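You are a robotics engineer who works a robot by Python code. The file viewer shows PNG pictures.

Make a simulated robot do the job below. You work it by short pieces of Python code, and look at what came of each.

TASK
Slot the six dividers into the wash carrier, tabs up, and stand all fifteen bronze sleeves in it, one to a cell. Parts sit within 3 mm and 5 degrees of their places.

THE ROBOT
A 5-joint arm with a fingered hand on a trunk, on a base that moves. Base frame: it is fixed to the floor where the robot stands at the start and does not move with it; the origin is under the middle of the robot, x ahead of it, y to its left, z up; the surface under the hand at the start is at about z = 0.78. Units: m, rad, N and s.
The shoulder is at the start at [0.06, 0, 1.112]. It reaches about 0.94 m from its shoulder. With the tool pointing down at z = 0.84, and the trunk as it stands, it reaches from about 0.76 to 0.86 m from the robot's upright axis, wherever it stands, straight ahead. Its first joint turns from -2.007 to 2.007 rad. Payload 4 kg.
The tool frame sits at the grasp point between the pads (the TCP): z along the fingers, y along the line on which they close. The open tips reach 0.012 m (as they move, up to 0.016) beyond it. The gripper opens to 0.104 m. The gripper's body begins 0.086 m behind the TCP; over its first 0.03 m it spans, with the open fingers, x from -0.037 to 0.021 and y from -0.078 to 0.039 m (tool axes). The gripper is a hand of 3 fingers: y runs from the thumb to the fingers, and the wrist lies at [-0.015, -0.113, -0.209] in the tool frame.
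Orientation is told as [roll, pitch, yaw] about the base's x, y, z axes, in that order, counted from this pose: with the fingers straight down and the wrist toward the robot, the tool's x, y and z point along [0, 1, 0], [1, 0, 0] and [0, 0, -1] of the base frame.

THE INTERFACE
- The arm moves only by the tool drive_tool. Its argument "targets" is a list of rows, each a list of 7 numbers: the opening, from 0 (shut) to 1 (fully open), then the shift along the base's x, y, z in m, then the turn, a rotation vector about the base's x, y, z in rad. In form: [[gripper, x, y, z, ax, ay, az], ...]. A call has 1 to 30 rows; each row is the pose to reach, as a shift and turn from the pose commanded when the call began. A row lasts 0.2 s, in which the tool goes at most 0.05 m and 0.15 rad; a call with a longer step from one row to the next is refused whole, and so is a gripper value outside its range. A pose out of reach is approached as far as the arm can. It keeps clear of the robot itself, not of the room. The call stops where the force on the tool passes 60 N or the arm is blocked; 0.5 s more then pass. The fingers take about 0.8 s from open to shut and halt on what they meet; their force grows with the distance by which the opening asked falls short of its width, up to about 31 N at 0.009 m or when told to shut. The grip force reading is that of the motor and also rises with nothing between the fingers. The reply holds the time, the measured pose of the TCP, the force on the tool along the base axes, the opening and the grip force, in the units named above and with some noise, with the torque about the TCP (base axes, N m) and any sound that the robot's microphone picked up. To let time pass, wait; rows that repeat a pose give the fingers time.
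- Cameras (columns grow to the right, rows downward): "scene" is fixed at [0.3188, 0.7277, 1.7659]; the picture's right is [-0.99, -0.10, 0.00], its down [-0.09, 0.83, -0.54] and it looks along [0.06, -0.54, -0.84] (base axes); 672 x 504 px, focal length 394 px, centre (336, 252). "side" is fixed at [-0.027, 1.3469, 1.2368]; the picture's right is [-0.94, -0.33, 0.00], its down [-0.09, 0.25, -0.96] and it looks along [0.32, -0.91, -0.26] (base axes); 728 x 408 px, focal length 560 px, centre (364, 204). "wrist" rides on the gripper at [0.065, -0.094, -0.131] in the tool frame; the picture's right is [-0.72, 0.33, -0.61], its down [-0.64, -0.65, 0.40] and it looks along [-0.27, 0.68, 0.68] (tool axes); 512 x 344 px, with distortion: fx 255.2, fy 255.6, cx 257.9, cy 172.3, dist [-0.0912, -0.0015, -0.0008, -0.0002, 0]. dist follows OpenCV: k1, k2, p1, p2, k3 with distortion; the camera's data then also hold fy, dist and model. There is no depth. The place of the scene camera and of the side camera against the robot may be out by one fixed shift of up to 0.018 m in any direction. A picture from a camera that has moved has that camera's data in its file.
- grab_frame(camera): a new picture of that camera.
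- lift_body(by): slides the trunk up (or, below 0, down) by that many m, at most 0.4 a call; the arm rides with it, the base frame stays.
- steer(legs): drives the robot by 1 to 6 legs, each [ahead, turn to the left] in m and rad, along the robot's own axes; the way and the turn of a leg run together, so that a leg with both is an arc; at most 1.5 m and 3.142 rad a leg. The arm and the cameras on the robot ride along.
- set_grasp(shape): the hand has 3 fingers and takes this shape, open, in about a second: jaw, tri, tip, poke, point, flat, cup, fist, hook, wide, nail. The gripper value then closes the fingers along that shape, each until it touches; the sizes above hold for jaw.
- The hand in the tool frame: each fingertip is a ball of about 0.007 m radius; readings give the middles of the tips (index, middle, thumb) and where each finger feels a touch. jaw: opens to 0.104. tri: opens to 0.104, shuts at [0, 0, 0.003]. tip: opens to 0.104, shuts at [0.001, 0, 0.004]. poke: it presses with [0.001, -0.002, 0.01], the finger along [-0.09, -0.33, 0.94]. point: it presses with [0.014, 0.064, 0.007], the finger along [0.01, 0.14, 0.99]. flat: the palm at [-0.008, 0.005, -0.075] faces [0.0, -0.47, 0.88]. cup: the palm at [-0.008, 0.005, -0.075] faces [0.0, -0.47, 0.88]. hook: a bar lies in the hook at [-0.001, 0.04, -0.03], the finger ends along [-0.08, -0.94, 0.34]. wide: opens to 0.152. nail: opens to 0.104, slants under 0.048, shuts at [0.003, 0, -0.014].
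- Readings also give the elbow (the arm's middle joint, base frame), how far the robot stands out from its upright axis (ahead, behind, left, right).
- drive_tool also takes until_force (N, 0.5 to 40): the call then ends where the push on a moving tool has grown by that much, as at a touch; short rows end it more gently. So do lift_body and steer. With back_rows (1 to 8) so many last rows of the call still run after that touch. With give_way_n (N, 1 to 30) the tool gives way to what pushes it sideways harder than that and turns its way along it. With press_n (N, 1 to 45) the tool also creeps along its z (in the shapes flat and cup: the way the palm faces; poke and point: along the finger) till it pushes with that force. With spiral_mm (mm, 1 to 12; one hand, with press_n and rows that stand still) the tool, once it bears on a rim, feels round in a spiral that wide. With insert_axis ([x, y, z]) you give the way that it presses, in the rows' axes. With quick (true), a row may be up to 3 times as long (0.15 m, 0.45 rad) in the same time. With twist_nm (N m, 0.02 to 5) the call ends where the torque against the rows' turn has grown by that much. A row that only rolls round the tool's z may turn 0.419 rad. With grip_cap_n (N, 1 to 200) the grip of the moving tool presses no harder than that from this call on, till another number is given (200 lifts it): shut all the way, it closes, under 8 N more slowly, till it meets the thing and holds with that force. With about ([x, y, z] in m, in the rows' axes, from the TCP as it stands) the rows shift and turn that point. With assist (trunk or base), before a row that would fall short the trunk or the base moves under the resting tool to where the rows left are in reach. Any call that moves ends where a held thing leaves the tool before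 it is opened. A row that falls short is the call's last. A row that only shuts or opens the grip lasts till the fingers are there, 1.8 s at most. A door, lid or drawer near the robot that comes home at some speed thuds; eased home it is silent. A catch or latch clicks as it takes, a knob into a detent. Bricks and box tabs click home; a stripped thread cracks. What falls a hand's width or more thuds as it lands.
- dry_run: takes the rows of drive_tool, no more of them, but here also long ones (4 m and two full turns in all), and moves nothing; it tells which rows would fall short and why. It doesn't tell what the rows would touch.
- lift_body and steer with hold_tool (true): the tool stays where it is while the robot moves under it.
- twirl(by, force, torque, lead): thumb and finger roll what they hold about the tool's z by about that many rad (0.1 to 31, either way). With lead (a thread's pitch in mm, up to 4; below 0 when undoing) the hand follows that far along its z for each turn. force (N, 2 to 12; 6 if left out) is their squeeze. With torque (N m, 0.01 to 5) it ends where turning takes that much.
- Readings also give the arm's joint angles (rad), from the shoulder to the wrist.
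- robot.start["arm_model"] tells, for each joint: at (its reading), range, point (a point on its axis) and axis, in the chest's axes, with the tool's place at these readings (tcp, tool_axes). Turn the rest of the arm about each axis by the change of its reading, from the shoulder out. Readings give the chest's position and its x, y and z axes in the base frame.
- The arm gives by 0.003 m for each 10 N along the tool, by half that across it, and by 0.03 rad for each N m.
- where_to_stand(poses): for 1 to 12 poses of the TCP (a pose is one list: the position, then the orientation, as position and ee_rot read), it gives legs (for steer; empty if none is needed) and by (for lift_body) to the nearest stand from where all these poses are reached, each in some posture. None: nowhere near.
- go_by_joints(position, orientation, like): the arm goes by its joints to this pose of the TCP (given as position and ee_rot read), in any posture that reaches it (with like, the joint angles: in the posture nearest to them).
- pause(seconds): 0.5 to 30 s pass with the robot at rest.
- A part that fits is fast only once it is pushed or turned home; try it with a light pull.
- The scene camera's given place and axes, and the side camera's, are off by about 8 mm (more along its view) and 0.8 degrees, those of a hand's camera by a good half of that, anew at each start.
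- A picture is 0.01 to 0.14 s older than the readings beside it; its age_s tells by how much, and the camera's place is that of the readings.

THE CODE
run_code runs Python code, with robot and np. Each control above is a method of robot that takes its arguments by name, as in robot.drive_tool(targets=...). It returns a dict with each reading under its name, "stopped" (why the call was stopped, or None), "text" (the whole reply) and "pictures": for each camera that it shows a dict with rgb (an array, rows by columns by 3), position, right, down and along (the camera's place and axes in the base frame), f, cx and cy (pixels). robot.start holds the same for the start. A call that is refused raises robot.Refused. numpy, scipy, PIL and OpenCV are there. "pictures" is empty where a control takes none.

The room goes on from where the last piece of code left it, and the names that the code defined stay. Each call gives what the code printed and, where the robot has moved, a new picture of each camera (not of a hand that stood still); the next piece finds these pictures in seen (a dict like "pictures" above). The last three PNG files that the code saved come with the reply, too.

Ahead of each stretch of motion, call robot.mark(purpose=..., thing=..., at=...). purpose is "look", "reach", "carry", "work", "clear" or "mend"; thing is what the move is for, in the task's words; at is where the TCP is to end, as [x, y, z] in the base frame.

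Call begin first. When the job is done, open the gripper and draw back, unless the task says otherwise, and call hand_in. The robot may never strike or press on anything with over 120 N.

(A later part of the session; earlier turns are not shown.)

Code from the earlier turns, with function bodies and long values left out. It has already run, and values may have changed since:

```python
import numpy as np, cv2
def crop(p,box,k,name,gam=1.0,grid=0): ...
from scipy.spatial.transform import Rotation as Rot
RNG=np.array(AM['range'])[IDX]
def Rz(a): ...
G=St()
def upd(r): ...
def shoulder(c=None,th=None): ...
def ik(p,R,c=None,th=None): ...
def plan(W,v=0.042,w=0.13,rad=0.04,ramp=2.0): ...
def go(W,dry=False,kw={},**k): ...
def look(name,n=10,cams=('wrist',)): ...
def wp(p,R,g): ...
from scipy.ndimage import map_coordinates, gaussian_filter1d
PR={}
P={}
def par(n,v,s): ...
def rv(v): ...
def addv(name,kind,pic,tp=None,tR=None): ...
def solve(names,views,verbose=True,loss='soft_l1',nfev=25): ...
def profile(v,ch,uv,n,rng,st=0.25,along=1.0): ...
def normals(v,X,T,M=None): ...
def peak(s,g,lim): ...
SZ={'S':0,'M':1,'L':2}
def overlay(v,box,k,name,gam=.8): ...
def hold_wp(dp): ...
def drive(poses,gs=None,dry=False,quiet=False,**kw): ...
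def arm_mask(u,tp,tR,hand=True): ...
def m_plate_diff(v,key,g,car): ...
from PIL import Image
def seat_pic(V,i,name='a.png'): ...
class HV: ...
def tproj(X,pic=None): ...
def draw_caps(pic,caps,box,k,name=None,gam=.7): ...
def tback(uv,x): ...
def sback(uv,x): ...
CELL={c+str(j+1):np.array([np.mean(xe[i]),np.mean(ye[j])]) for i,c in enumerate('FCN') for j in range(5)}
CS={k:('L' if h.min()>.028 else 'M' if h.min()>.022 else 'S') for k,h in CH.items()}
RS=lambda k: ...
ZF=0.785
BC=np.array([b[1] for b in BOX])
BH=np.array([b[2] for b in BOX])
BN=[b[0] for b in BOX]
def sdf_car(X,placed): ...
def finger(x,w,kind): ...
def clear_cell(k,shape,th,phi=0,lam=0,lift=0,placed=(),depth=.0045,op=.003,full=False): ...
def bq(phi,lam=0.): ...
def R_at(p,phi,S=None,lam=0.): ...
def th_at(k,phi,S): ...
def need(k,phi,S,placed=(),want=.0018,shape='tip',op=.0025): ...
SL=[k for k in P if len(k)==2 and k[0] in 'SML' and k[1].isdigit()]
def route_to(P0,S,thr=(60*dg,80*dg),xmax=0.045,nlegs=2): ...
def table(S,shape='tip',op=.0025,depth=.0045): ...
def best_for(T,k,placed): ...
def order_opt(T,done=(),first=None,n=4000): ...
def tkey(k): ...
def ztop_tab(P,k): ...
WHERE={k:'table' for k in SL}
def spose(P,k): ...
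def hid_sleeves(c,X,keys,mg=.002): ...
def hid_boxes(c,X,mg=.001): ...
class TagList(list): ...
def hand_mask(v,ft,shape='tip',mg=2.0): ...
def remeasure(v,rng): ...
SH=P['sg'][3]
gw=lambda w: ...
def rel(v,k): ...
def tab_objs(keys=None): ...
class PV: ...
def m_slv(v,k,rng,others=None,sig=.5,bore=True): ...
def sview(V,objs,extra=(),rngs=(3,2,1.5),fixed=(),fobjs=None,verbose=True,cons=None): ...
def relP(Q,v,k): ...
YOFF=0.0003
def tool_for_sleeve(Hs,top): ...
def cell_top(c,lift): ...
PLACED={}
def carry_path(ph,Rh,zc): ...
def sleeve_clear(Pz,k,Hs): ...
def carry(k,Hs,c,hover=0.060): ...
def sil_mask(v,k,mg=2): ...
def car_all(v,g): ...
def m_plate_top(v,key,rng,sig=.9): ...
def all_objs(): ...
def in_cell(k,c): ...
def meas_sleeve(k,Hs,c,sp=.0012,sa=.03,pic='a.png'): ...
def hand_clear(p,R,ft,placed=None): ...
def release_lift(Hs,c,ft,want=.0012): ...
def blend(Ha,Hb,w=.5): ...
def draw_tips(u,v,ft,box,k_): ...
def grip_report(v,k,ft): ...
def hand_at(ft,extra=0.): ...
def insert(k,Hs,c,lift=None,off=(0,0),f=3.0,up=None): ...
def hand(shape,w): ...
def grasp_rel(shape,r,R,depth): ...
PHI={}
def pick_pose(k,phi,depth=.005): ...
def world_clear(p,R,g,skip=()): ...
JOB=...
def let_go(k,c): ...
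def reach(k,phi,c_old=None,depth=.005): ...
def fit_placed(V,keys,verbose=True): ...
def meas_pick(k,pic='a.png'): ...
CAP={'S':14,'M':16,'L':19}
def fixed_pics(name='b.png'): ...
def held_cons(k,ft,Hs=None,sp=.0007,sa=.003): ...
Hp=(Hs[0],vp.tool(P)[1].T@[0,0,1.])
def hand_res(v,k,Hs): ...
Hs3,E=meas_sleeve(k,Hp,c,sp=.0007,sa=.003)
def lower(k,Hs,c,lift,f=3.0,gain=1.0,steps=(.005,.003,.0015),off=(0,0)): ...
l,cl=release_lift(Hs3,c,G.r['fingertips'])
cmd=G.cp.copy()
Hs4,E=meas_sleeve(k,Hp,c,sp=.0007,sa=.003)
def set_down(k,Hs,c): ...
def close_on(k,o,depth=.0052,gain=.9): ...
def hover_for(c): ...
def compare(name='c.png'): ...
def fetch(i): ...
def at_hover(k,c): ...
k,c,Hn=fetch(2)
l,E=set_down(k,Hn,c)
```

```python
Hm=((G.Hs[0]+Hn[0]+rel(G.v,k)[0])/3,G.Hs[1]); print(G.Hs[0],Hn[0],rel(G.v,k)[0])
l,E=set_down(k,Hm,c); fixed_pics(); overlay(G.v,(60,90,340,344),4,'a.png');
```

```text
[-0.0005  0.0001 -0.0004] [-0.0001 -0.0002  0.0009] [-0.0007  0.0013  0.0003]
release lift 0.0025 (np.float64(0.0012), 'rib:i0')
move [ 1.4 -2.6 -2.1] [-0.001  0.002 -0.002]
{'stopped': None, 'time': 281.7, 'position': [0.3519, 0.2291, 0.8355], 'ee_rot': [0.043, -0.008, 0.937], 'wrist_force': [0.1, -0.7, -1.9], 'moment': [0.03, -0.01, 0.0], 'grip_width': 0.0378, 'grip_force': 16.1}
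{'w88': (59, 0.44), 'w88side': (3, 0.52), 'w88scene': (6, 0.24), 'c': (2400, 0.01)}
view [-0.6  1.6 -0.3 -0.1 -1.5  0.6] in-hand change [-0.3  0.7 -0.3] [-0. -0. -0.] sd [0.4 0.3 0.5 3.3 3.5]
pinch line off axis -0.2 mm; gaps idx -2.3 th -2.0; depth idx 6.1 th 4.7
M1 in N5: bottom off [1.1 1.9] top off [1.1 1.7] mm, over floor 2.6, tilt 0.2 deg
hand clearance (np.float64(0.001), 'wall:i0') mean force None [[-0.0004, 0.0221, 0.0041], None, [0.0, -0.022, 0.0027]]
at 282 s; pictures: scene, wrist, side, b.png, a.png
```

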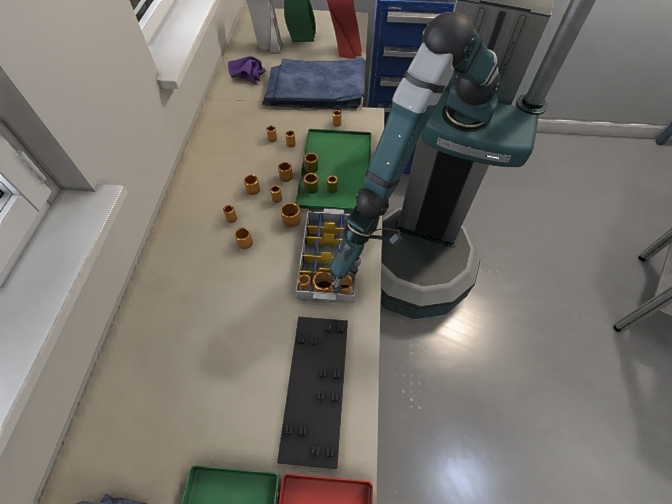

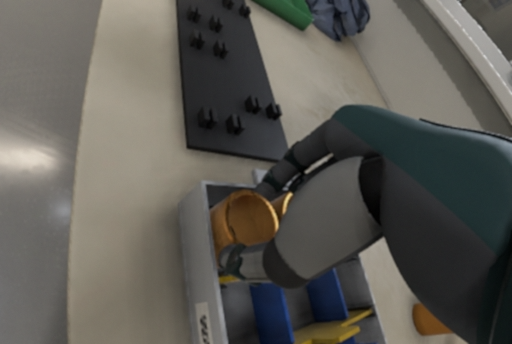

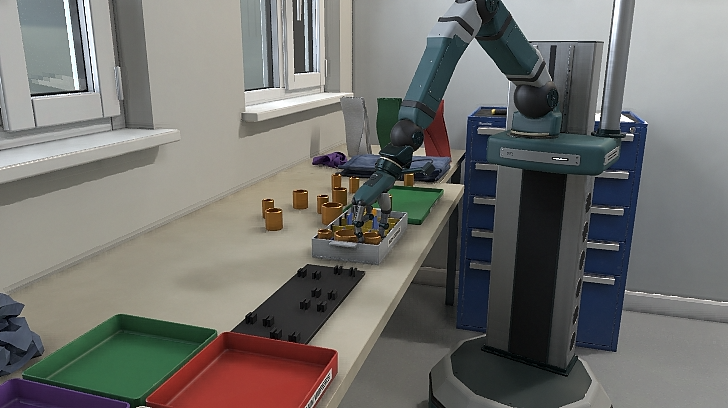

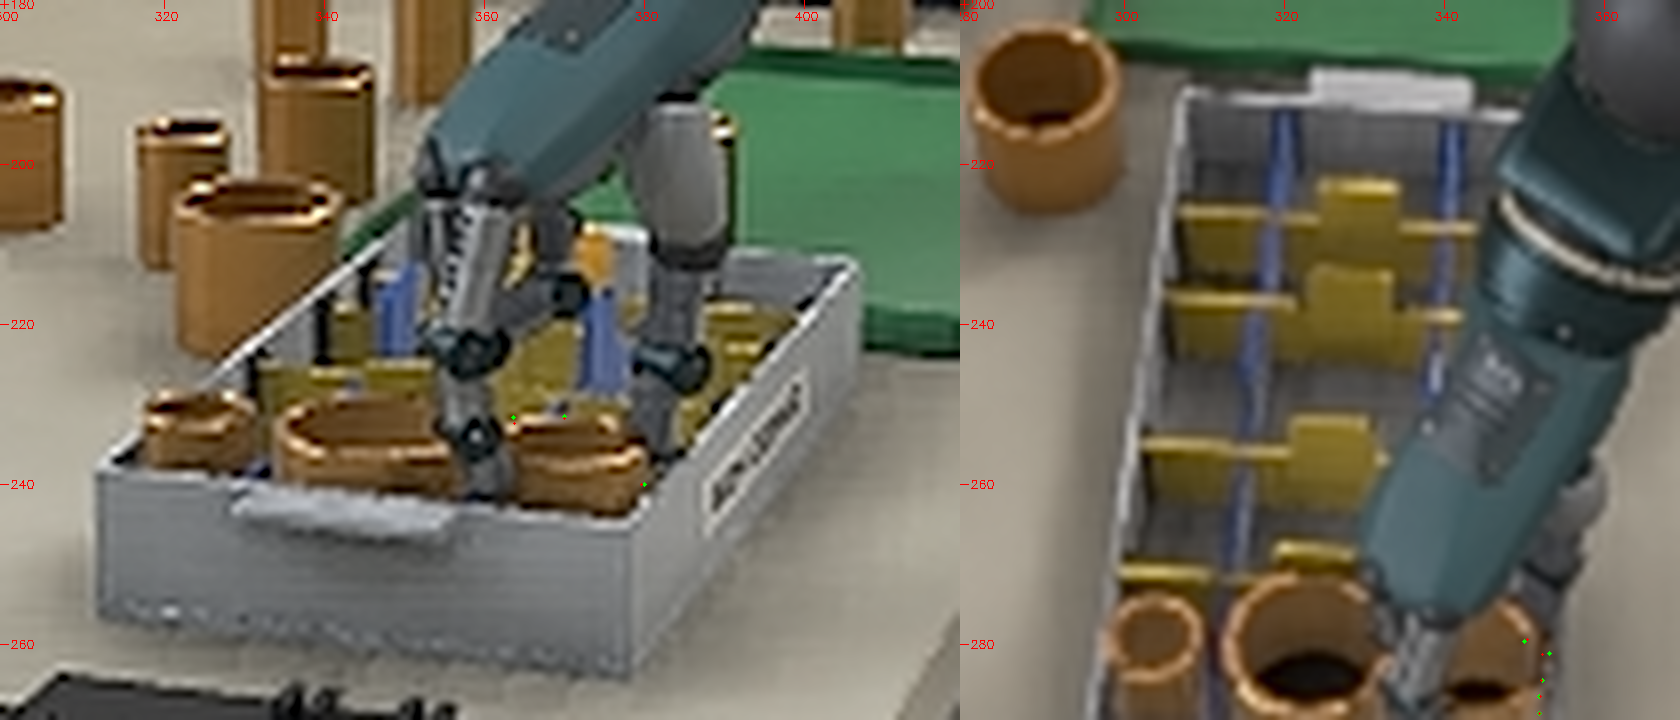

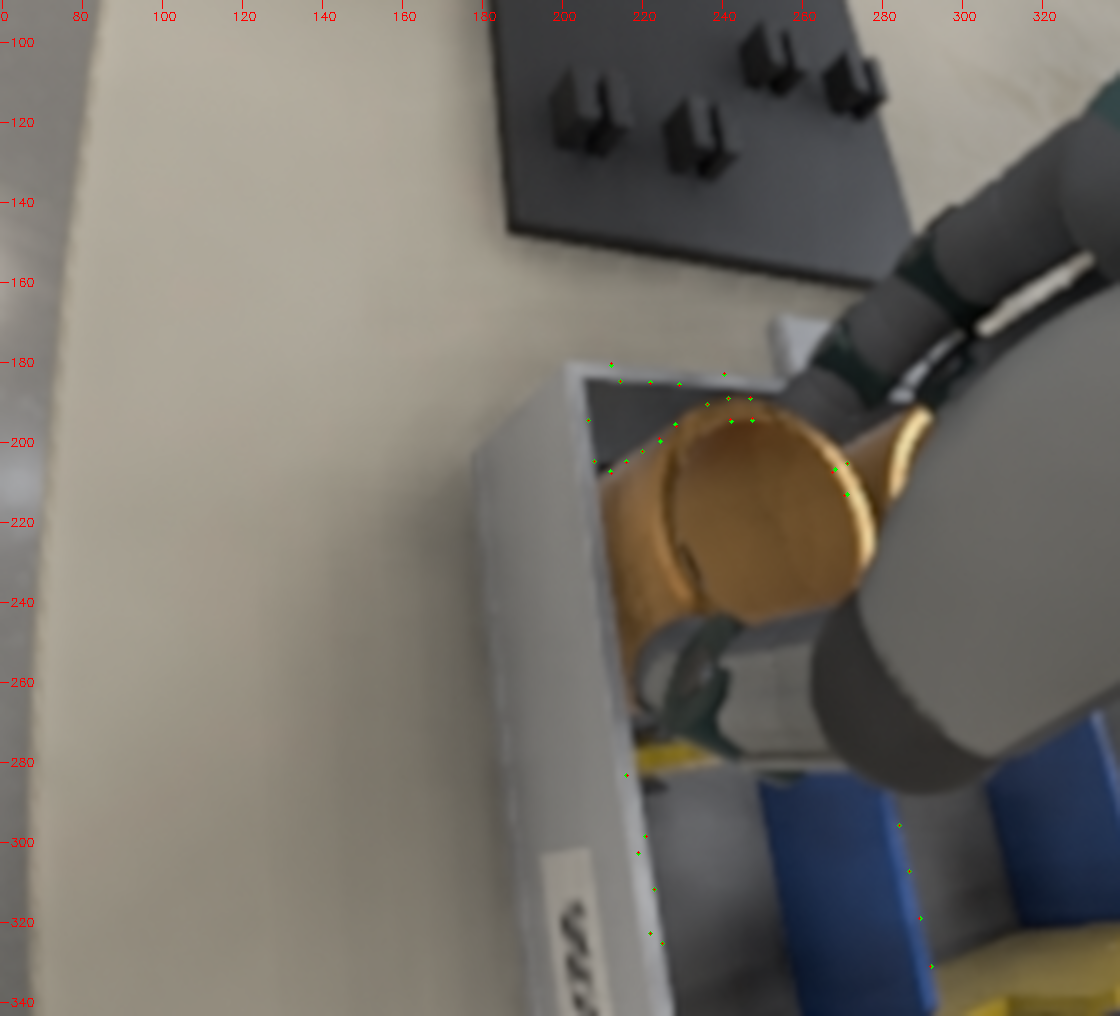

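```python
def m_ring(v,k,rng,sig=.4):
    z=SZ[k[0]]; rm=(P['sg'][z]+P['sb'][z])/2; A=np.linspace(0,2*np.pi,(20,26,32)[z],endpoint=False); U=np.c_[np.cos(A),np.sin(A),0*A]
    def f(P):
        t,R=spose(P,k); return t+(U*rm-[0,0,.0003])@R.T
    if 'r' not in v.ch: v.ch['r']=v.pic['f32'][...,0]
    X=f(P); c=v.cam(P)[0]; uv,n,ok=normals(v,X,np.c_[-U[:,1],U[:,0],0*A],U); ok&=~hid_sleeves(c,X,[o for o in SL if o!=k])&~hid_boxes(c,X,.002)
    hw=np.maximum(1.3,np.abs(((v.proj(P,X+U*.0018)-uv)*n).sum(1))+.6)
    s,I=profile(v,'r',uv,n,rng+6,along=.5); I=gaussian_filter1d(I,1.5,axis=1)
    sc_=np.array([I[i]-.5*(np.interp(s-hw[i],s,I[i])+np.interp(s+hw[i],s,I[i])) for i in range(len(X))]); o,b,kk=peak(s,sc_,rng); i=np.where(ok&kk&(b>9))[0]
    if len(i): v.meas.append((f,i,uv[i]+n[i]*o[i,None],n[i],sig))
def fit_placed(V,keys=None,pic=None,cams=('scene','side')):
    keys=keys or list(PLACED.values()); vs=[]
    for k in keys: t=P[tkey(k)]; par(tkey(k),[t[0],t[1],ZF+SH+.0005,0,0],[.003,.003,.0004,.002,.002])
    for c in cams:
        u=addv('pl'+c,c,V[c]); arm_mask(u,V['tp'],V['tR']); u.objs=[lambda v,g,k=k:m_ring(v,k,g,.4 if v.kind=='scene' else .7) for k in keys]; vs.append(u)
    for g in(1.6,1.2,1.0):
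        for u in vs: remeasure(u,g)
        solve([tkey(k) for k in keys],vs,loss='cauchy',nfev=4,verbose=g==1.0)
    inv={k:c for c,k in PLACED.items()}; kk=P['car']
    print({inv[k]+':'+k:(((P[tkey(k)][:2]-kk[:2])@Rz(kk[2])[:2,:2]-CELL[inv[k]])*1000).round(1).tolist() for k in keys})
    if pic: Image.fromarray(np.hstack([overlay(vs[1],(305,190,415,270),9,None),overlay(vs[0],(290,205,365,301),8,None)[:720]])).save(pic)
    return vs
tk=[q for q in SL if WHERE[q]=='table']; old={q:P[q].copy() for q in tk}
for q in tk: PR[q]=(P[q].copy(),np.array([.003,.003]))
vs=[]
for cam in('scene','side'):
    u=addv('pl'+cam,cam,G.V[cam]); arm_mask(u,G.V['tp'],G.V['tR']); u.objs=[lambda v,g,k=q:m_ring(v,k,g,.4 if v.kind=='scene' else .7) for q in tk]; vs.append(u)
for g in(1.6,1.2,1.):
    for u in vs: remeasure(u,g)
    solve(tk,vs,loss='cauchy',nfev=4,verbose=g==1)
print({q:((P[q]-old[q])*1000).round(1).tolist() for q in tk}); overlay(vs[0],(215,105,350,255),7,'a.png')
for q in tk: P[q]=old[q]
fit_placed(G.V,pic='b.png');
```

```text
{'plscene': (241, 0.35), 'plside': (143, 0.39)}
{'S2': [-0.5, 4.2], 'S3': [1.0, 3.0], 'S4': [-2.7, -0.4], 'S5': [-0.6, 2.5], 'S6': [-0.4, 2.1], 'S7': [-0.8, 1.9], 'M2': [-0.4, 2.2], 'M3': [-1.0, 2.2], 'M4': [-1.1, 3.9], 'M5': [2.5, 0.4], 'M6': [-0.7, 2.1], 'L2': [-0.2, 1.4]}
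{'plscene': (39, 0.32), 'plside': (37, 0.29)}
{'F5:S1': [0.9, 1.5], 'C5:L1': [0.6, 0.0]}
at 282 s; pictures: a.png, b.png
```

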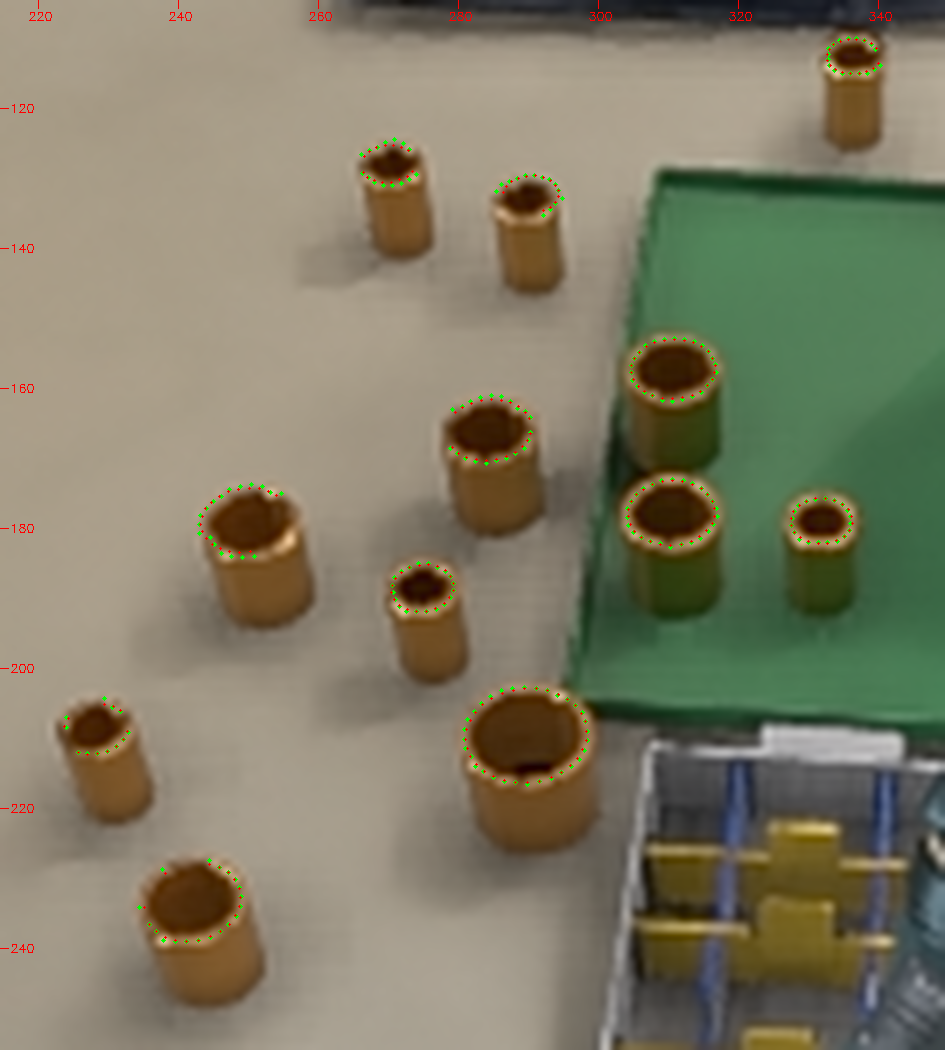

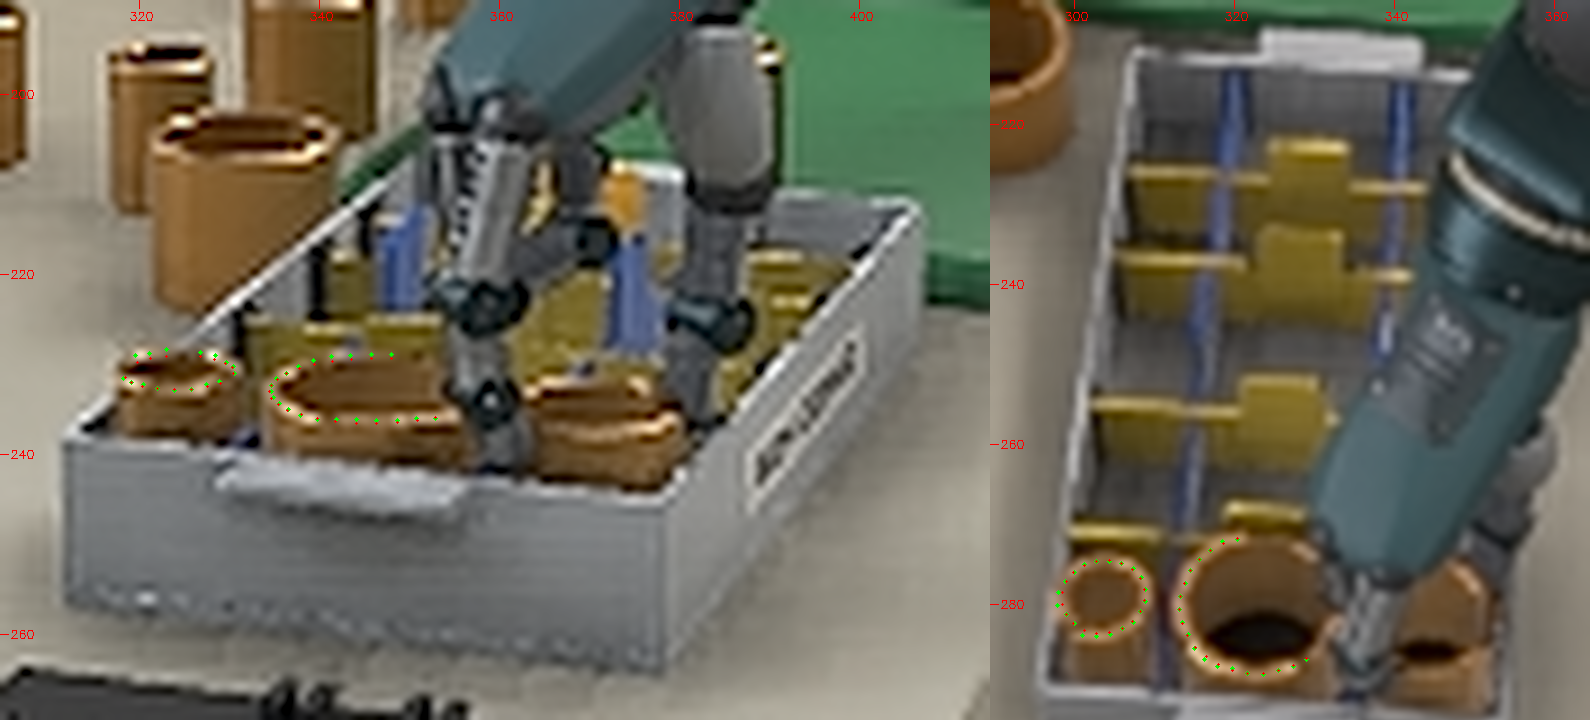

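```python
def placed_xy(c):
    if c in PLACED: kk=P['car']; return (P[tkey(PLACED[c])][:2]-kk[:2])@Rz(kk[2])[:2,:2]
    return CELL[c]
def sdf_car(X,placed):
    q=np.abs(X[:,None,:]-BC)-BH; d=np.linalg.norm(np.maximum(q,0),axis=2)+np.minimum(q.max(2),0); names=list(BN)
    for k in placed:
        a=np.hypot(*(X[:,:2]-placed_xy(k)).T)-RS(CS[k]); b=X[:,2]-(ZF+SH+.0007); d=np.c_[d,np.hypot(np.maximum(a,0),np.maximum(b,0))+np.minimum(np.maximum(a,b),0)]; names.append(k)
    return d,names
OPEN={'S':.002,'M':.0012,'L':0.0002}
def let_go(k,c):
    robot.mark(purpose='clear',thing='bronze sleeve',at=list(map(float,G.cp+[0,0,.04])))
    g=gw(2*RS(k)+OPEN[k[0]]); r=robot.drive_tool(targets=[[g,0,0,0,0,0,0]]); upd(r); G.g=g; print('open',r['grip_width'],r['fingertips'],'touch',r.get('touch'),[v_ for k_,v_ in r.items() if 'sound' in k_ or 'heard' in k_])
    PLACED[c]=k; t=P[tkey(k)]; par(tkey(k),[t[0],t[1],ZF+SH+.0005,0,0],[.002,.002,.0006,.01,.01]); WHERE[k]='placed'; return r
def fetch(i):
    k0,c0_=JOB[i-1]; k,c=JOB[i]; let_go(k0,c0_); r=reach(k,PHI[c],c0_); assert not r['stopped']
    o=meas_pick(k,pic=None); G.Vp=G.V; fit_placed(G.Vp); assert abs(o[0])<.005 and o[1].min()>0
    Hs,o=close_on(k,o); G.Hs=Hs; assert abs(o[0])<.0025 and o[2].min()>.0035
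    r=carry(k,Hs,c,hover=hover_for(c)); assert not r['stopped']; return at_hover(k,c)
k,c,Hn=fetch(3)
```

```text
open 0.0427 [[-0.0005, 0.0283, 0.004], [-0.0093, -0.0022, -0.0589], [0.0001, -0.0287, 0.0033]] touch [[0.0003, 0.028, 0.0075], None, [-0.0012, -0.0289, 0.0073]] []
22 rows; clear [(5, 'wall'), (7, 'N5'), (9, 'S2'), (6, 'S2'), (6, 'S2')] elbow 2.65
Traceback (most recent call last):
  File "code138", line 19, in <module>
    k,c,Hn=fetch(3)
           ~~~~~^^^
  File "code138", line 15, in fetch
    k0,c0_=JOB[i-1]; k,c=JOB[i]; let_go(k0,c0_); r=reach(k,PHI[c],c0_); assert not r['stopped']
                                                   ~~~~~^^^^^^^^^^^^^^
  File "code128", line 15, in reach
    assert (Q>RNG[:,0]).all() and (Q<RNG[:,1]).all() and min(c_[0] for c_ in cl[2:])>.0015
           ^^^^^^^^^^^^^^^^^^^^^^^^^^^^^^^^^^^^^^^^^^^^^^^^^^^^^^^^^^^^^^^^^^^^^^^^^^^^^^^
AssertionError
at 283 s; pictures: scene, wrist, side
```

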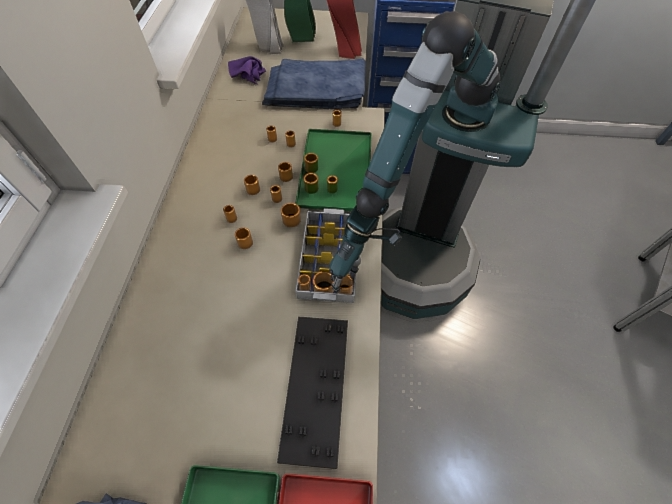

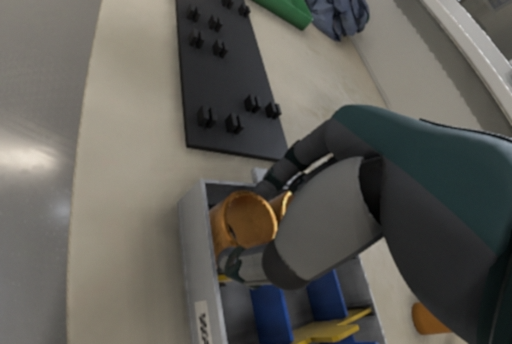

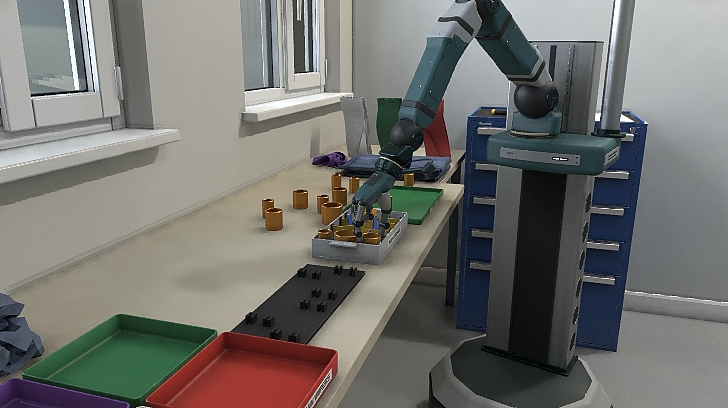

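```python
vprev=G.v; V=look('rel',10,('wrist','side','scene')); print(V['wrist']['r'].get('text')); print(G.r['text'])
box=(170,160,310,300); Image.fromarray(np.hstack([crop(vprev.pic,box,5,None,gam=.7,grid=20),crop(V['wrist'],box,5,None,gam=.7,grid=20)])).save('a.png')
box=(345,215,395,255); Image.fromarray(np.hstack([crop(G.V['side'],box,16,None,gam=.7,grid=10),crop(V['side'],box,16,None,gam=.7,grid=10)])).save('b.png')
```

```text
taken
time: 282.7
position: [0.3532, 0.2282, 0.8359]
ee_rot: [0.043, -0.008, 0.937]
wrist_force: [0.8, 0.4, 0.4]
mean force: [0.21, 0.05, -0.8]
moment: [0.02, -0.02, -0.02]
grip_width: 0.0427
grip_force: 0.0
shape: tip
fingertips: [[-0.0005, 0.0283, 0.004], [-0.0093, -0.0022, -0.0589], [0.0001, -0.0287, 0.0033]]
touch: [[0.0003, 0.028, 0.0075], -, [-0.0012, -0.0289, 0.0073]]
joint angles: [0.323, 0.747, 0.0, 1.885, 0.0, -0.145, 0.072]
elbow: [0.1916, -0.0519, 1.337]
joints allow a turn about the tool's z of: [0.0, 0.0]
trunk travel left (down, up): [-0.625, 0.365]
robot x, y, heading: [0.0342, -0.3227, 1.315]
stands out: [0.667, 0.286, 0.326, 0.326]
chest position: [0.0358, -0.3254, 1.1121]
chest axes: [[0.2531, 0.9674, 0.0], [-0.9674, 0.2531, 0.0], [0.0, 0.0001, 1.0]]
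at 283 s; pictures: a.png, b.png
```

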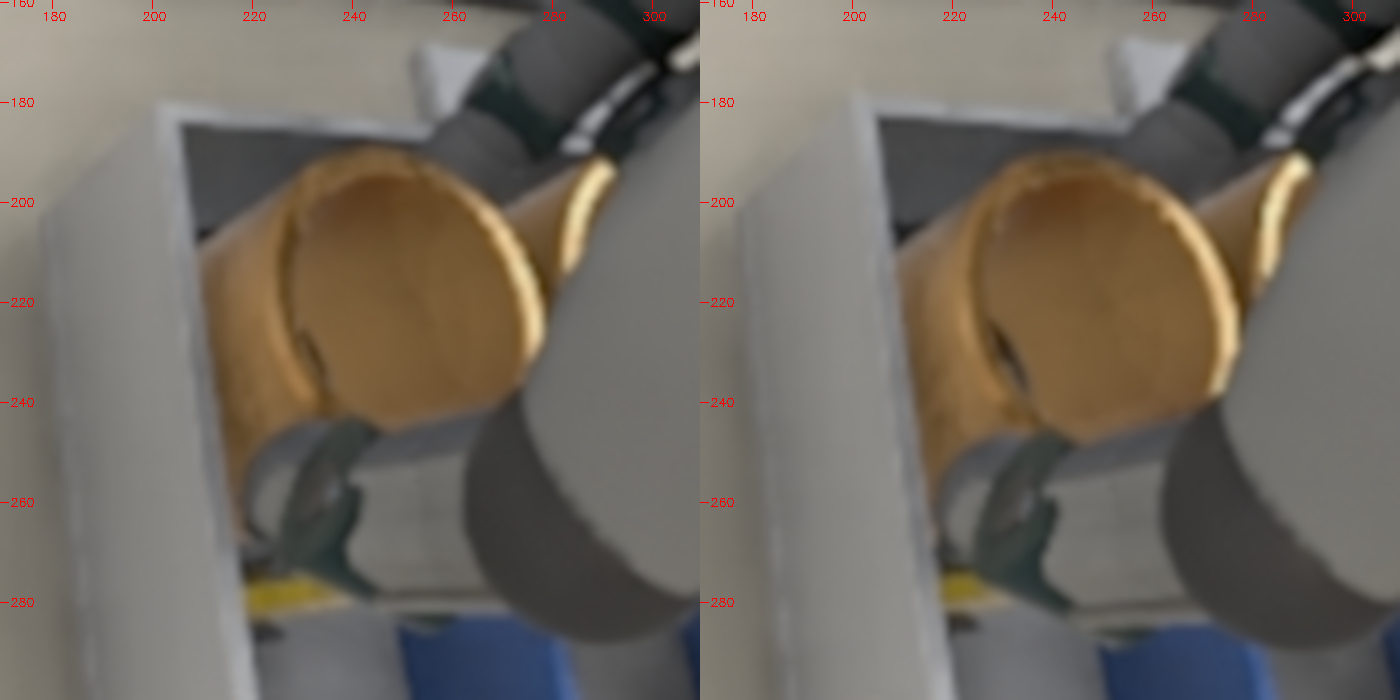

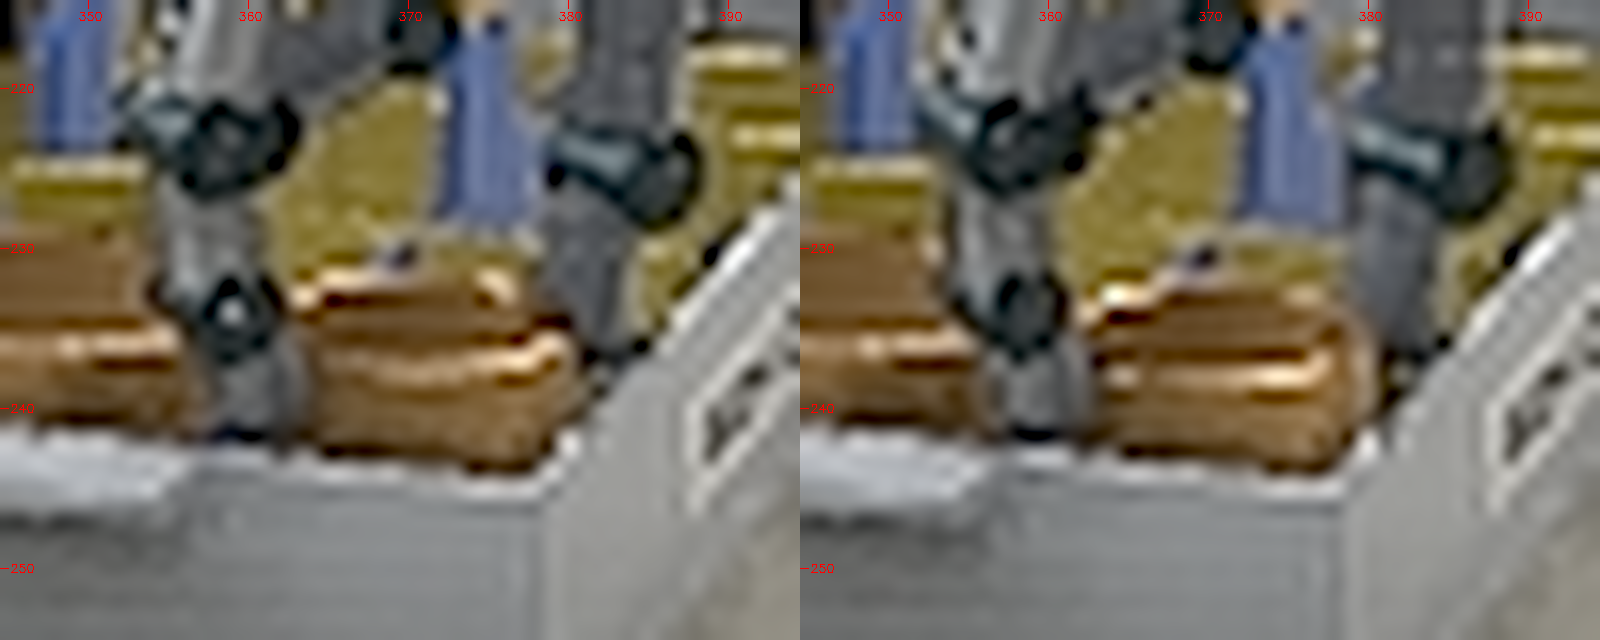

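```python
OPEN={'S':.003,'M':.0032,'L':0.002}
def bulge(wa,wb):
    S=shoulder()[:2]; a=np.array(wa,float); b=np.array(wb,float); da,db=a[:2]-S,b[:2]-S; ra,rb=np.linalg.norm(da),np.linalg.norm(db)
    if min(np.linalg.norm(da+(db-da)*s) for s in np.linspace(0,1,20))>min(ra,rb,.45)-.004: return []
    aa,ab=np.arctan2(da[1],da[0]),np.arctan2(db[1],db[0]); o=[]
    for s in(.2,.4,.6,.8):
        w=a+(b-a)*s; an=aa+(ab-aa)*s; lin_=np.linalg.norm(w[:2]-S); an=np.arctan2(*(w[:2]-S)[::-1]); rr=max(lin_,min(ra+(rb-ra)*s,.45)); w[:2]=S+rr*np.array([np.cos(an),np.sin(an)]); o.append(list(w))
    return o
def reach(k,phi,c_old=None,depth=.005,g_first=None):
    pg,Rg=pick_pose(k,phi,depth); g=gw(2*RS(k)+.012); zc=0.888
    if g_first is not None: G.g=g_first
    w0=hold_wp([0,0,zc-G.cp[2]]); w1=wp(np.r_[pg[:2],zc],Rg,g); mid=bulge(w0,w1)
    W=[w0]+mid+[w1,wp(pg+[0,0,.012],Rg,g),wp(pg,Rg,g)]; kw=dict(v=0.044,rad=[0.028]+[.06]*len(mid)+[0.03,0.003],ramp=3)
    Pz,gs=plan(W,**kw); Pz=[(G.cp+[0,0,.004 if g_first is None else .0015],G.cR)]+Pz[:-1]+[(pg+[0,0,.004],Rg),Pz[-1]]; gs=[G.g]+gs[:-1]+[g,g]
    if Pz[-3][0][2]<pg[2]+.006: del Pz[-2]; del gs[-2]
    Q=np.array([ik(p,R)[0] for p,R in Pz]); cl=[world_clear(p,R,g_,skip=[c_old] if p[2]<.85 else []) for (p,R),g_ in zip(Pz,gs)]
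    print(len(Pz),'rows; clear',[(round(c_[0]*1000),c_[1]) for c_ in cl if c_[0]<.012],'elbow',Q[:,2].max().round(2))
    assert (Q>RNG[:,0]).all() and (Q<RNG[:,1]).all() and min(c_[0] for c_ in cl[2:])>.0015
    robot.mark(purpose='reach',thing='bronze sleeve',at=list(map(float,pg)))
    r=drive(Pz,gs); print(r['fingertips'],r.get('touch')); return r
def carry(k,Hs,c,hover=0.060):
    ph,Rh=tool_for_sleeve(Hs,cell_top(c,hover)); G.g=0.; W=carry_path(ph,Rh,0.918); mid=bulge(W[0],W[1]); W=[W[0]]+mid+W[1:]; kw=dict(v=0.044,rad=[0.04]+[.06]*len(mid)+[0.03],ramp=3)
    Pz,_=plan(W,**kw); Q=np.array([ik(p,R)[0] for p,R in Pz]); d=sleeve_clear(Pz,k,Hs); print(len(Pz),'rows, clearance',d.min().round(4),'elbow',Q[:,2].min().round(2),Q[:,2].max().round(2))
    assert (Q>RNG[:,0]).all() and (Q<RNG[:,1]).all() and d.min()>0.0025
    robot.mark(purpose='carry',thing='bronze sleeve',at=list(map(float,ph-[0,0,hover])))
    r=go(W,**kw); print(r['fingertips'],r.get('touch')); return r
def fetch(i,opened=False,g_first=None):
    k0,c0_=JOB[i-1]; k,c=JOB[i]
    if not opened: let_go(k0,c0_)
    r=reach(k,PHI[c],c0_,g_first=g_first); assert not r['stopped']
    o=meas_pick(k,pic=None); G.Vp=G.V; fit_placed(G.Vp); assert abs(o[0])<.005 and o[1].min()>0
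    Hs,o=close_on(k,o); G.Hs=Hs; assert abs(o[0])<.0025 and o[2].min()>.0035
    r=carry(k,Hs,c,hover=hover_for(c)); assert not r['stopped']; return at_hover(k,c)
k,c,Hn=fetch(3,opened=True,g_first=gw(.0474))
```

```text
23 rows; clear [(1, 'wall'), (8, 'N5'), (9, 'S2'), (6, 'S2'), (6, 'S2')] elbow 2.44
{'stopped': None, 'time': 287.7, 'position': [0.4483, -0.4644, 0.8291], 'ee_rot': [-0.419, 0.005, 0.059], 'wrist_force': [0.3, -0.7, -0.5], 'moment': [0.01, 0.03, 0.01], 'grip_width': 0.0434, 'grip_force': 0.0}
[[0.0, 0.0289, 0.0039], [-0.0089, -0.0044, -0.0467], [0.0002, -0.0302, 0.003]] None
{'w89': (91, 0.28)}
view [ 0.1 -0.5 -1.3 -0.8 -1.1 -1.1] eb [0.0002] sleeve [-0.5  0.1] landing [ 0.8 -2.8  0.6]
pinch line off axis 3.0 mm; gaps idx 7.4 th 7.0; depth idx 5.4 th 4.5
{'plscene': (77, 0.34), 'plside': (69, 0.28)}
{'F5:S1': [0.6, 1.6], 'C5:L1': [0.1, 0.3], 'N5:M1': [1.2, 0.2]}
correction [-0.7  3.  -0.7] used
None 0.0268 14.2 [-0.6, -0.7, -0.3] [[-0.0007, 0.0201, 0.0034], [-0.0095, -0.0037, -0.0517], [0.001, -0.0226, 0.004]] [[-0.0006, 0.0159, 0.0044], None, [0.0001, -0.0173, 0.0036]]
view [-1.  -1.2 -0.5 -1.7 -0.7 -1.1] moved [-2.7 -1.4 -0.1  1.8 -2.2] landing [-0.8 -0.3 -0.2]
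pinch line off axis -0.6 mm; gaps idx -0.0 th -2.3; depth idx 5.4 th 6.5
20 rows, clearance 0.0154 elbow 1.88 2.44
{'stopped': None, 'time': 293.7, 'position': [0.4616, 0.1793, 0.8865], 'ee_rot': [-0.421, -0.002, 1.337], 'wrist_force': [0.7, -1.0, -1.4], 'moment': [0.04, -0.01, 0.02], 'grip_width': 0.0268, 'grip_force': 14.2}
[[-0.0007, 0.0201, 0.0034], [-0.0084, -0.0028, -0.0592], [0.001, -0.0226, 0.004]] [[-0.0004, 0.0147, 0.0045], None, [0.0004, -0.0184, 0.0029]]
{'w91': (249, 0.65), 'w91side': (8, 0.45), 'w91scene': (5, 0.37), 'c': (2400, 0.02)}
view [-1.2  1.  -1.3 -5.3  0.  -0.6] in-hand change [-1.   0.9  0.4] [-0.001  0.     0.   ] sd [0.4 0.3 0.3 3.4 3.2]
pinch line off axis -1.6 mm; gaps idx -0.9 th -1.3; depth idx 5.4 th 6.5
S2 in F4: bottom off [3.2 2.7] top off [3.2 2.9] mm, over floor 53.8, tilt 0.3 deg
landing [ 1.9  2.4 -1.2]
outline change px {8: -3.0, 9: 0.1, 10: 0.3, 16: 0.5, 17: 1.0, 18: 0.9, 19: 1.4, 20: 1.3, 21: 1.2, 22: 1.2, 23: 1.1, 24: 1.0, 25: 0.8, 26: 0.9, 27: 0.6, 28: 0.4, 29: -0.2, 34: -0.4, 35: -0.4, 36: -0.6, 37: -0.4, 39: 0.1, 41: 0.1, 42: 0.1, 43: 0.7}
release (np.float64(0.001), (np.float64(0.0012), 'div:t0'))
at 294 s; pictures: scene, wrist, side, a.png, b.png, c.png
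```

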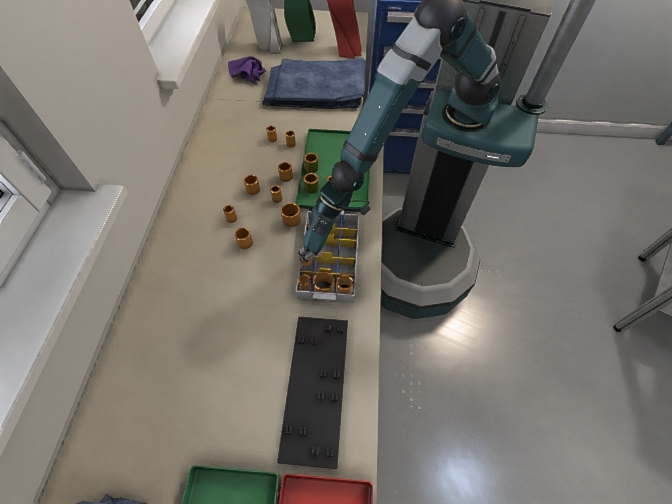

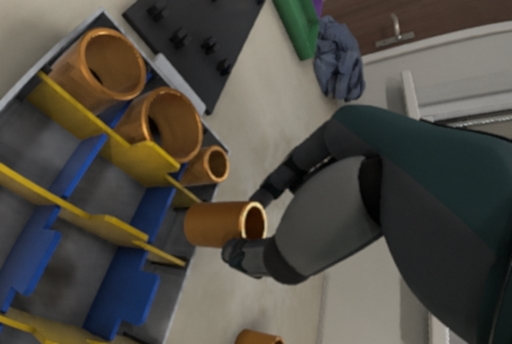

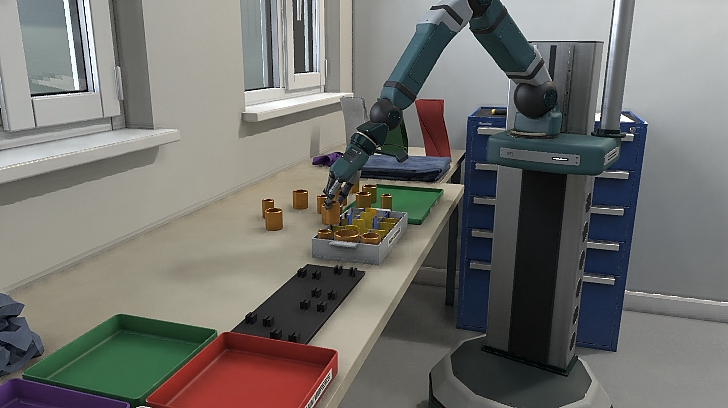

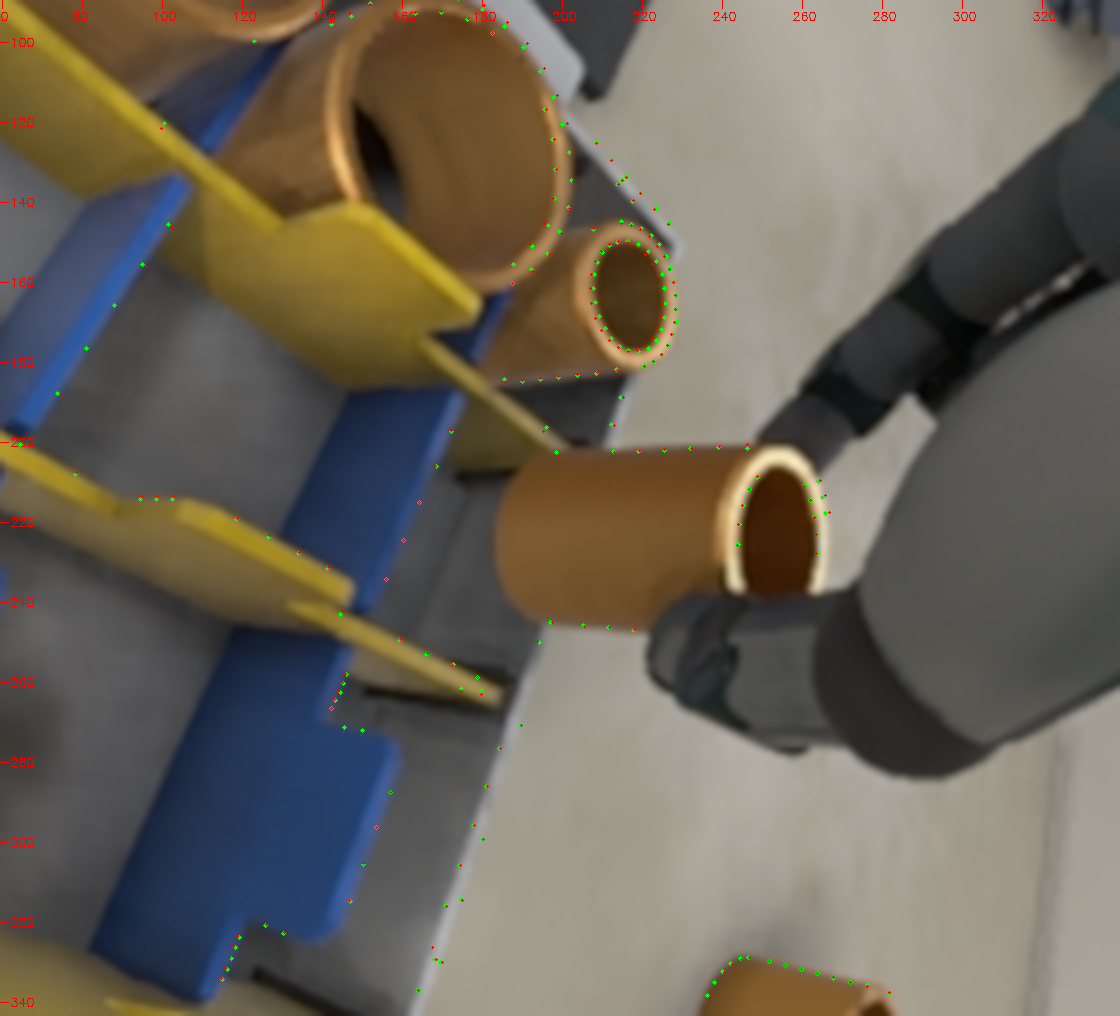

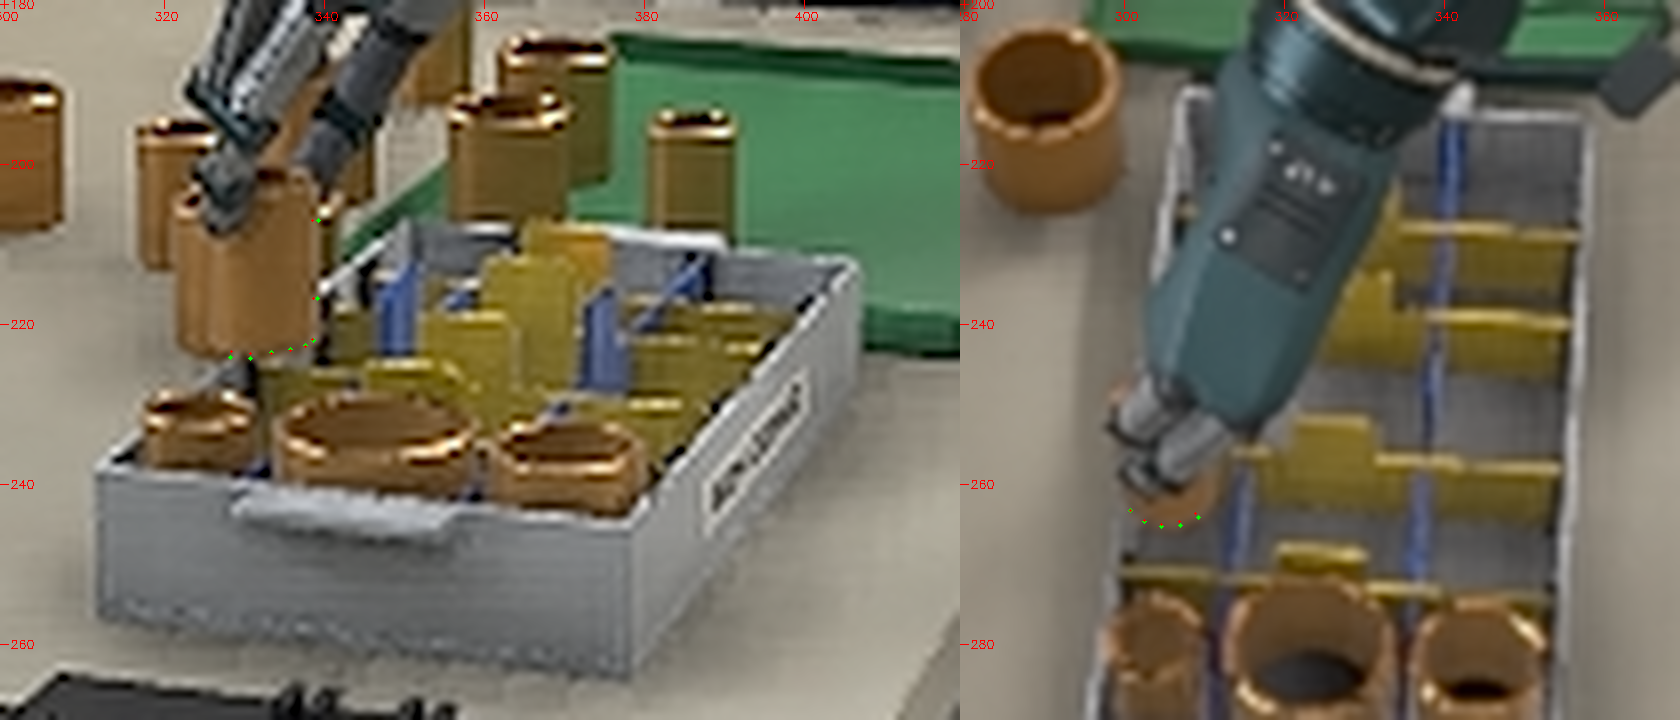

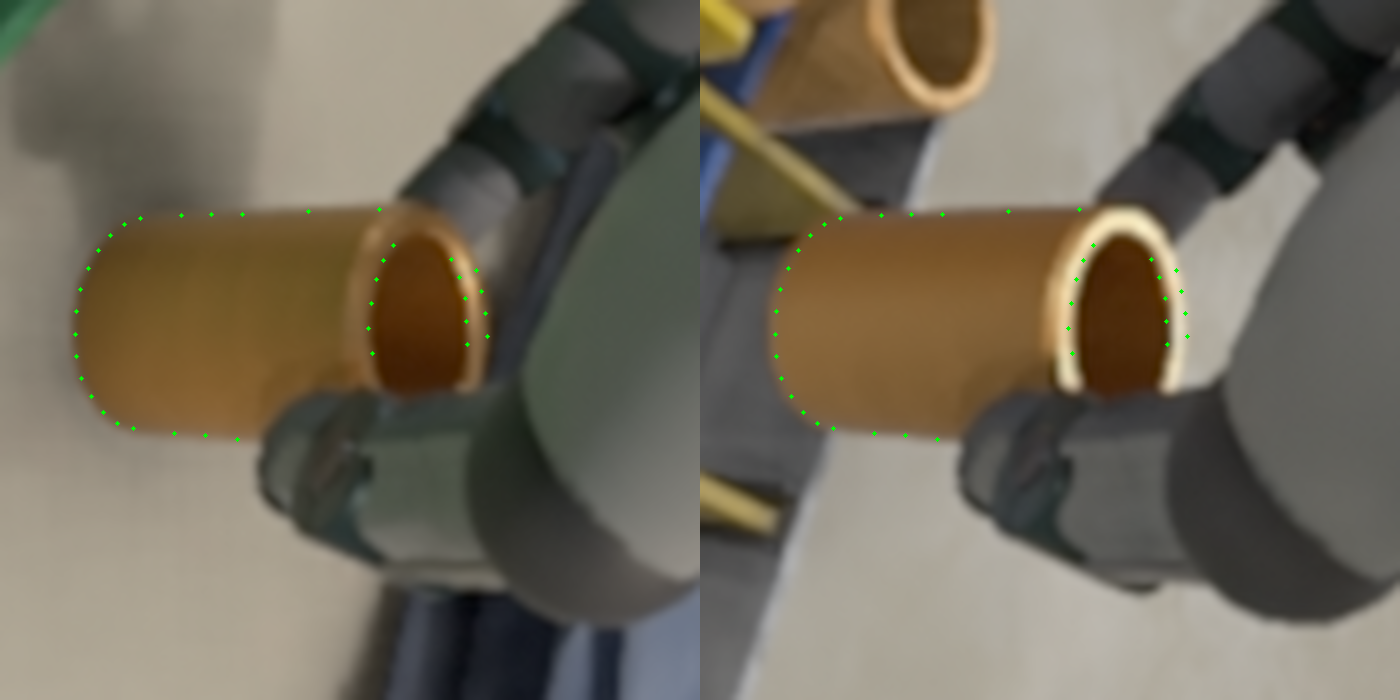

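```python
def meas_sleeve(k,Hs,c,sp=.0007,sa=.003,pic='a.png',V=None):
    V=V or look('h'+k,10,('wrist','side','scene')); t=V['tp']+V['tR']@Hs[0]; a=V['tR']@Hs[1]; par(tkey(k),np.r_[t,a[:2]],[.01,.01,.01,.2,.2]); ft=V['r']['fingertips']
    pl=list(PLACED.values()); keep={q:P[tkey(q)].copy() for q in pl}
    for q in pl: par(tkey(q),P[tkey(q)],[.0012,.0012,.0006,.002,.002])
    v=sview(V,all_objs(),[tkey(k)]+[tkey(q) for q in pl],rngs=(4,2.5,1.5),fixed=('side','scene'),fobjs=[lambda v,g:m_slv(v,k,g,sig=.8)],cons=held_cons(k,ft,Hs,sp,sa))
    inv={q:c_ for c_,q in PLACED.items()}; seen_={q for q,_ in v.tags}; print('placed seen',{inv[q]:((placed_xy(inv[q])-CELL[inv[q]])*1000).round(1).tolist()+[round((P[tkey(q)][2]-ZF-SH)*1000,1)] for q in pl if q in seen_})
    Hn=rel(v,k); print('view',(P['v'+v.name]*1000).round(1),'in-hand change',((Hn[0]-Hs[0])*1000).round(1)); grip_report(v,k,ft); E=in_cell(k,c)
    G.cp,G.cR=v.tool(P); G.V=V; G.v=v
    if pic: overlay(v,(60,90,340,344),4,pic)
    return Hn,E
Hn,E=meas_sleeve(k,G.Hs,c,V=G.V)
def mix(Ha,Hb,w=.6): return Ha[0]*(1-w)+Hb[0]*w,Ha[1]
Hm=mix(G.Hs,Hn); l,E=set_down(k,Hm,c); fixed_pics(); overlay(G.v,(60,90,340,344),4,'a.png');
```

```text
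{'w92': (252, 0.46), 'w92side': (7, 0.24), 'w92scene': (5, 0.45), 'c': (2400, 0.02)}
placed seen {'F5': [1.3, 2.2, np.float64(1.2)], 'C5': [0.0, -0.2, np.float64(0.7)], 'N5': [0.8, 0.2, np.float64(1.3)]}
view [-1.4  0.9 -1.  -3.4 -1.6 -1.4] in-hand change [-1.   0.9  0.5]
pinch line off axis -1.7 mm; gaps idx -0.9 th -1.3; depth idx 5.3 th 6.5
S2 in F4: bottom off [3.2 2.7] top off [3.1 2.9] mm, over floor 54.1, tilt 0.2 deg
release lift 0.001 (np.float64(0.0012), 'div:t0')
move [ -2.5  -2.7 -53.1] [0.003 0.003 0.001]
{'stopped': 'stopped in row 6: the force on the tool changed by as much as was aske', 'time': 295.3, 'position': [0.4571, 0.177, 0.8694], 'ee_rot': [-0.418, -0.001, 1.34], 'wrist_force': [0.7, -0.2, -0.9], 'moment': [0.0, 0.02, -0.02], 'grip_width': 0.0271, 'grip_force': 14.0}
{'w93': (244, 0.48), 'w93side': (3, 0.81), 'w93scene': (5, 0.31), 'c': (2400, 0.01)}
placed seen {'F5': [1.4, 2.1, np.float64(1.3)], 'C5': [0.1, -0.2, np.float64(0.9)], 'N5': [0.9, -0.0, np.float64(1.6)]}
view [-1.7  0.8  0.2 -3.9 -0.2 -0.6] in-hand change [-0.6  0.2  0.2]
pinch line off axis -1.8 mm; gaps idx -0.7 th -1.5; depth idx 5.4 th 6.6
S2 in F4: bottom off [-1.6  0.4] top off [-1.6  0.4] mm, over floor 36.0, tilt 0.0 deg
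hand clearance (np.float64(0.0227), 'tab:t0') mean force None [[0.0, 0.0151, 0.0038], None, [-0.0015, -0.0185, 0.0036]]
at 295 s; pictures: scene, wrist, side, b.png, a.png
```

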